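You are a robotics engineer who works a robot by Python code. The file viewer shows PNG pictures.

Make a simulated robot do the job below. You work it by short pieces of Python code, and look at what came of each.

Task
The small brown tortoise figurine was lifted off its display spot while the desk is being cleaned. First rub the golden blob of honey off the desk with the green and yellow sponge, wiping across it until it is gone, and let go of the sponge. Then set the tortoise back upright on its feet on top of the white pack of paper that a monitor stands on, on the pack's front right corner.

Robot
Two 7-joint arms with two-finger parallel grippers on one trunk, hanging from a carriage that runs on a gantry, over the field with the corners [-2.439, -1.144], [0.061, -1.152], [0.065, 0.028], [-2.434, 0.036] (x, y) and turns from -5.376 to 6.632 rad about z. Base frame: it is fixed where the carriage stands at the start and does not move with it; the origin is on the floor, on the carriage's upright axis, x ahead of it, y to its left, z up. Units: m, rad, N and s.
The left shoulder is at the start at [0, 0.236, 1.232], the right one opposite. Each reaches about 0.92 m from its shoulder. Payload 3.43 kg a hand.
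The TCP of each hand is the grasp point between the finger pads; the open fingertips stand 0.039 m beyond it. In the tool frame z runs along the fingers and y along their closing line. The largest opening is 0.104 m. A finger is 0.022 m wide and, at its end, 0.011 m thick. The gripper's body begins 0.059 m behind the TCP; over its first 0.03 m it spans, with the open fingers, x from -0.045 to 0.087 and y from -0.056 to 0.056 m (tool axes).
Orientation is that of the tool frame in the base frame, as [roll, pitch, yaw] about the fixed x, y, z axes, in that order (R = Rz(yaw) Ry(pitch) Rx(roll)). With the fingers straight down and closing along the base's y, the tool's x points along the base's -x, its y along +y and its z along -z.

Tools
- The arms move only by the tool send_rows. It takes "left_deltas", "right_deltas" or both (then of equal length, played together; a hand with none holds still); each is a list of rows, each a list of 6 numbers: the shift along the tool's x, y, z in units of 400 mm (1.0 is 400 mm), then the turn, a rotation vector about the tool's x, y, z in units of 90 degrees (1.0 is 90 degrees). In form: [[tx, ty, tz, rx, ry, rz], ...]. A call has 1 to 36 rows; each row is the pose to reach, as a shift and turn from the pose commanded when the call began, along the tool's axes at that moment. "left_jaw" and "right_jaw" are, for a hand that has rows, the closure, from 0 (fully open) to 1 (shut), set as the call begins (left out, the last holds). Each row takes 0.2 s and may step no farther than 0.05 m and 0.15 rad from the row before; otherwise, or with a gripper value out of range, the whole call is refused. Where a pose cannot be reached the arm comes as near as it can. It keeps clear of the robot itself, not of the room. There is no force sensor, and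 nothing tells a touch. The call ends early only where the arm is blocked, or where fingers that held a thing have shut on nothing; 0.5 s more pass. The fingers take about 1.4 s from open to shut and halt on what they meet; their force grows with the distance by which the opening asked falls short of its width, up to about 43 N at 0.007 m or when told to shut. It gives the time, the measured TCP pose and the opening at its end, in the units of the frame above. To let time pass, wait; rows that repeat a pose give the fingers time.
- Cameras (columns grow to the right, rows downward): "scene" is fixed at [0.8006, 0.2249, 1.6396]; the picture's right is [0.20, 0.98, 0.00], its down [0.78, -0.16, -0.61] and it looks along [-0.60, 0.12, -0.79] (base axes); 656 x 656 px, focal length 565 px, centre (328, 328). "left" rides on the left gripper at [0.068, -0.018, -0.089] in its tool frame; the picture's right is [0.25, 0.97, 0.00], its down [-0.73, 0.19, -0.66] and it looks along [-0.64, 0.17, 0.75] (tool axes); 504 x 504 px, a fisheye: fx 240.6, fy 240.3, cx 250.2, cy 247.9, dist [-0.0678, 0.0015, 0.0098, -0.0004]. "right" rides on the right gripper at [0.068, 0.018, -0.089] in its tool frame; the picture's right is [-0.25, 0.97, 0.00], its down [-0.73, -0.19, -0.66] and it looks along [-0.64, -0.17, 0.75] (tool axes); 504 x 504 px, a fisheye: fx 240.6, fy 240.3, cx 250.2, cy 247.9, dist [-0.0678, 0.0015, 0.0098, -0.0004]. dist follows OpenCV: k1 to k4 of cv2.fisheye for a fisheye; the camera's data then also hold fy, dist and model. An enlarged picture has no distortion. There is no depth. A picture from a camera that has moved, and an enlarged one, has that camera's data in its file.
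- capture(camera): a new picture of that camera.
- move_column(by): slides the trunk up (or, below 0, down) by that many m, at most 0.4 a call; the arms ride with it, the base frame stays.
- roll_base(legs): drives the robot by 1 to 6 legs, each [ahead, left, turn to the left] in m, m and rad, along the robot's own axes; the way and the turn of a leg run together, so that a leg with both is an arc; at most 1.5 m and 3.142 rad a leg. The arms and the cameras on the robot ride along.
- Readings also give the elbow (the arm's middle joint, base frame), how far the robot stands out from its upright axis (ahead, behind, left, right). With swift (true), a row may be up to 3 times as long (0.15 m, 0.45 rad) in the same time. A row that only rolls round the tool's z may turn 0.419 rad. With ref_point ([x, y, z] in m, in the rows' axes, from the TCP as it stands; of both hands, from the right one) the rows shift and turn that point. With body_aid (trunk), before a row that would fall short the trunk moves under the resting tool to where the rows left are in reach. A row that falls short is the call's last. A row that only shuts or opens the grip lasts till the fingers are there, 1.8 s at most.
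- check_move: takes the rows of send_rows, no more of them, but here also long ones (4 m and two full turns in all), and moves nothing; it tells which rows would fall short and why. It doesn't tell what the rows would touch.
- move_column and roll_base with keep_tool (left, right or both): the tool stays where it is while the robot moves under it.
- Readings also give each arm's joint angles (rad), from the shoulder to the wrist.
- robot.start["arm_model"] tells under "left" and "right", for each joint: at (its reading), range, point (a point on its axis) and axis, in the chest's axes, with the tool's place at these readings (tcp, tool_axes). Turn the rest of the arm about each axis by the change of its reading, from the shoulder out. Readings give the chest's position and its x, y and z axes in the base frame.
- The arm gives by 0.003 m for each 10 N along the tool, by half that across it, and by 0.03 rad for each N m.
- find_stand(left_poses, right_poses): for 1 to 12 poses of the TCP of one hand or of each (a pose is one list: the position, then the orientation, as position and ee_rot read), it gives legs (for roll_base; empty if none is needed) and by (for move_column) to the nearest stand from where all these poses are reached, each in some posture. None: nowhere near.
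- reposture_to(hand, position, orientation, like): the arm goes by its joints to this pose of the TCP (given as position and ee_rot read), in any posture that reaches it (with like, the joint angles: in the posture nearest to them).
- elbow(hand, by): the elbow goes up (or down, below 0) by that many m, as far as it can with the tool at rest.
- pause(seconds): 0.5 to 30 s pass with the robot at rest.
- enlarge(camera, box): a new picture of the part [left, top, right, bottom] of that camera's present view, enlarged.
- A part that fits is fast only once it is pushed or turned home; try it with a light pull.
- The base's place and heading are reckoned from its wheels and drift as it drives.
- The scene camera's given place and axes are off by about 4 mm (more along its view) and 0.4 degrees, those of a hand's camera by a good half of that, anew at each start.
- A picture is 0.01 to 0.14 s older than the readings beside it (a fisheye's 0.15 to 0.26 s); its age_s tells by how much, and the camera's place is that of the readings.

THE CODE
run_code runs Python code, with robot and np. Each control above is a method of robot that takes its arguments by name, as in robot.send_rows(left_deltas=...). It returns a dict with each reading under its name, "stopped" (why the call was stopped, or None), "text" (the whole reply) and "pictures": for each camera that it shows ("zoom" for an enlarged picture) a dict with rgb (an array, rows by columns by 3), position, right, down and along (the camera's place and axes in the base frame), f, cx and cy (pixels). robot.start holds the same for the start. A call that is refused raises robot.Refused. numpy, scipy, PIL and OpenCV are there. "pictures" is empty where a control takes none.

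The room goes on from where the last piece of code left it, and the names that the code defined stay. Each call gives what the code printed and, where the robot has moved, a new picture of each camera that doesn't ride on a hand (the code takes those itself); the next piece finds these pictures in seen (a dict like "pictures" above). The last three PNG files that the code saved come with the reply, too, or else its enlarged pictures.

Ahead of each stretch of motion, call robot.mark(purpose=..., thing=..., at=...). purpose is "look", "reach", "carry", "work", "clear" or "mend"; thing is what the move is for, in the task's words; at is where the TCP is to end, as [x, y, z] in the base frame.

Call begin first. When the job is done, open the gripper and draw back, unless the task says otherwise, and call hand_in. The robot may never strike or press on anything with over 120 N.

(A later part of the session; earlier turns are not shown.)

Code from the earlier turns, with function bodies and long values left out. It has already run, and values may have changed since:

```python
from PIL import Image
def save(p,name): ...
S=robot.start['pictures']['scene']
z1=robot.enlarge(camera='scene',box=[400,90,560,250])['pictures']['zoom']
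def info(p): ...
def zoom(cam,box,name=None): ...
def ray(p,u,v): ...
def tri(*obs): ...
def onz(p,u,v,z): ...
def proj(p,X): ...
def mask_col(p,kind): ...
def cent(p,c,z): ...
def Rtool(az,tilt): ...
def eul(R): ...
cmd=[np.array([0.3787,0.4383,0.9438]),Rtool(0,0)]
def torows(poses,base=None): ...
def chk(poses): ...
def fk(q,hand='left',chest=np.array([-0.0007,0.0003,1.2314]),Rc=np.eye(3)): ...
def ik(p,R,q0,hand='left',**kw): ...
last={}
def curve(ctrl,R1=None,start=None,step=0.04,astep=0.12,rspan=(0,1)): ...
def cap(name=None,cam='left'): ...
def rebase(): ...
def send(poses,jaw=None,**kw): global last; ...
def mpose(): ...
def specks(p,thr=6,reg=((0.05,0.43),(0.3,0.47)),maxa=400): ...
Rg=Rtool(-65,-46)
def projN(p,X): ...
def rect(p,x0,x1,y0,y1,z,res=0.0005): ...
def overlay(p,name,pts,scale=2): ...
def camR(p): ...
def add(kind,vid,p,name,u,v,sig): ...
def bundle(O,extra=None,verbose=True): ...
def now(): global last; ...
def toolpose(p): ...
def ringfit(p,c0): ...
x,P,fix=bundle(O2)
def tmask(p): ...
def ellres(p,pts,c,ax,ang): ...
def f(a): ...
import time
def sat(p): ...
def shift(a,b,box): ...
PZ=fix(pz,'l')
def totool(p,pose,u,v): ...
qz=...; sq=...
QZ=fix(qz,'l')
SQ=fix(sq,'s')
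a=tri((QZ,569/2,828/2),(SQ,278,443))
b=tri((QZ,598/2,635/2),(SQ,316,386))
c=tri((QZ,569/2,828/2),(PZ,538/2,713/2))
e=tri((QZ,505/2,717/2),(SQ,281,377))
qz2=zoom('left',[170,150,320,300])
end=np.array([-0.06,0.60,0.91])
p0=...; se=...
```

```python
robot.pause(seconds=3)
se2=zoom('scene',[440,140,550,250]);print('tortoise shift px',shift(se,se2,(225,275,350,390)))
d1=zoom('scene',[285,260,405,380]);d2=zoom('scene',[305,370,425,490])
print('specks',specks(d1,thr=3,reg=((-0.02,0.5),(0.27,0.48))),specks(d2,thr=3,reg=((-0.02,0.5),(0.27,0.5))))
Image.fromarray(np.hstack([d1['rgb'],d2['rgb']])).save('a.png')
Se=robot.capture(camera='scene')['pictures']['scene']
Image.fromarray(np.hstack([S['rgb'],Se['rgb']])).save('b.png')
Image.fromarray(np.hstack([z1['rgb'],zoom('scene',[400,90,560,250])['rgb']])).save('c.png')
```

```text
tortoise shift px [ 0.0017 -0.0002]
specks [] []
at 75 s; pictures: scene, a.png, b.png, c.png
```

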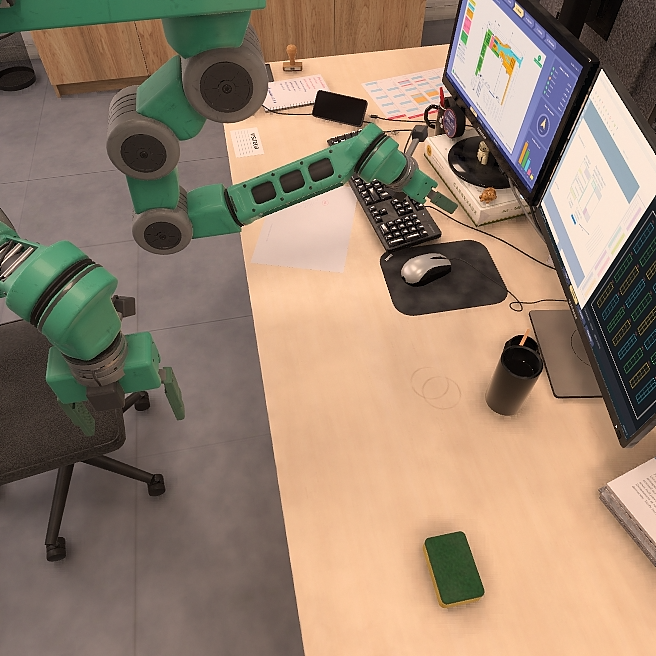

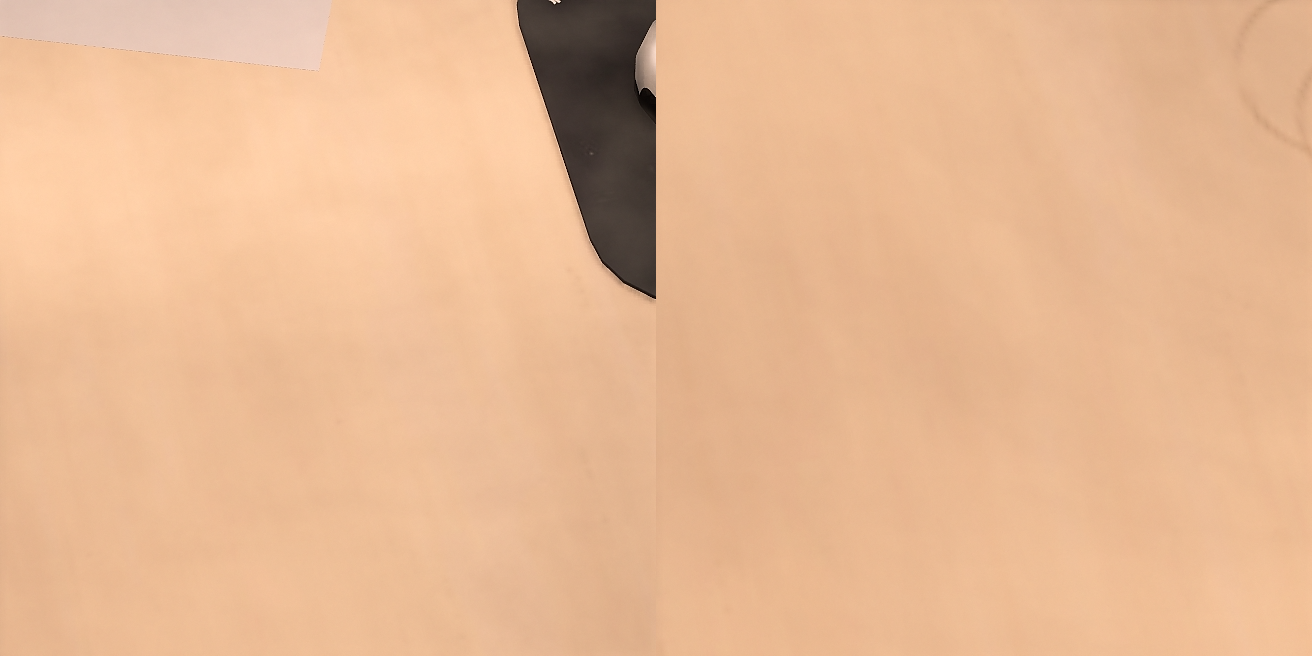

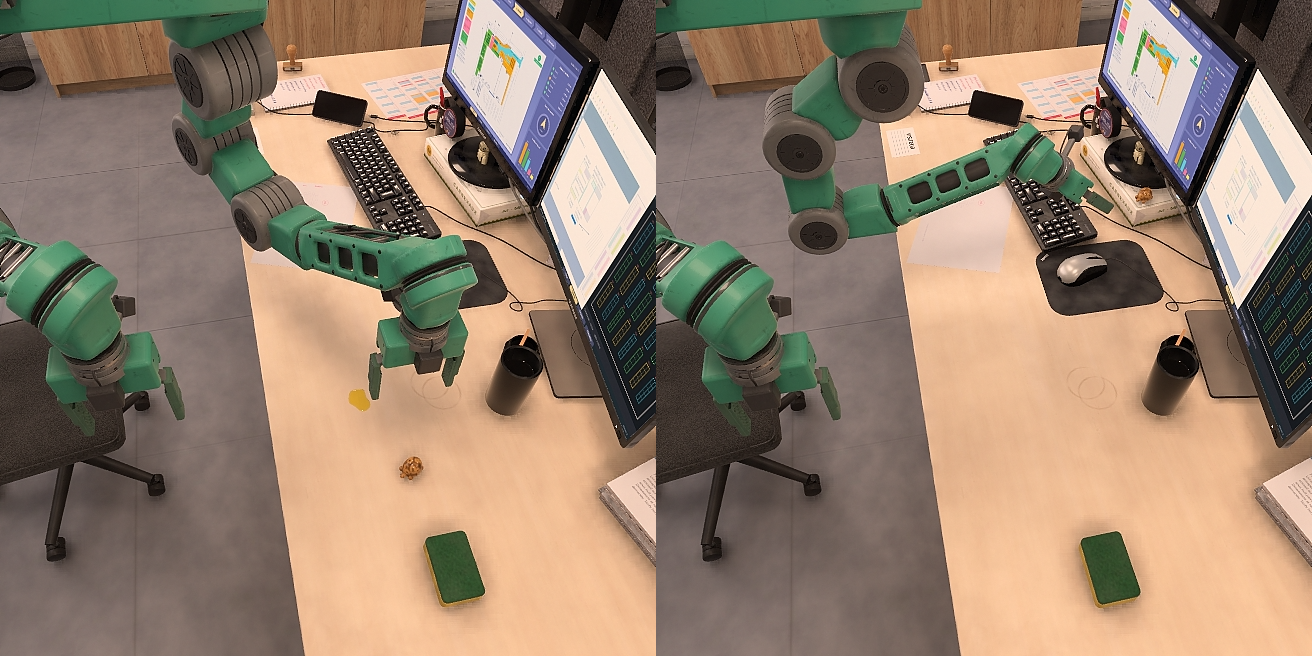

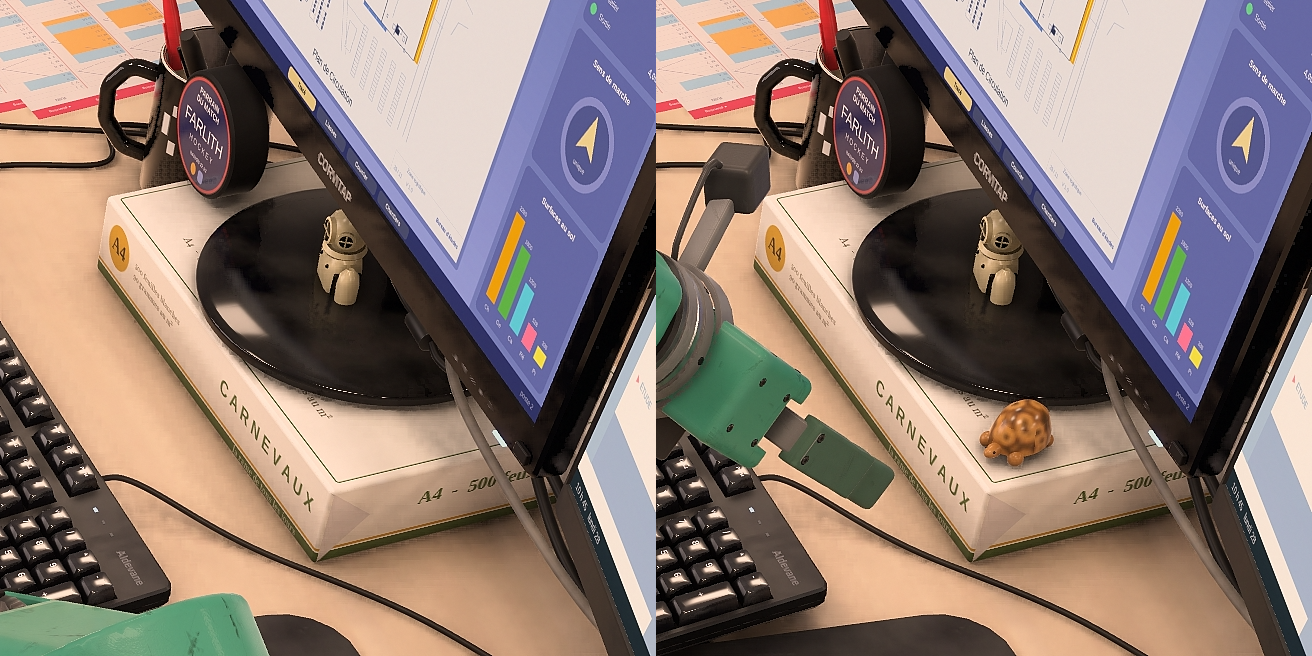

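Request:
hand_in()

```text
Handed in.
```

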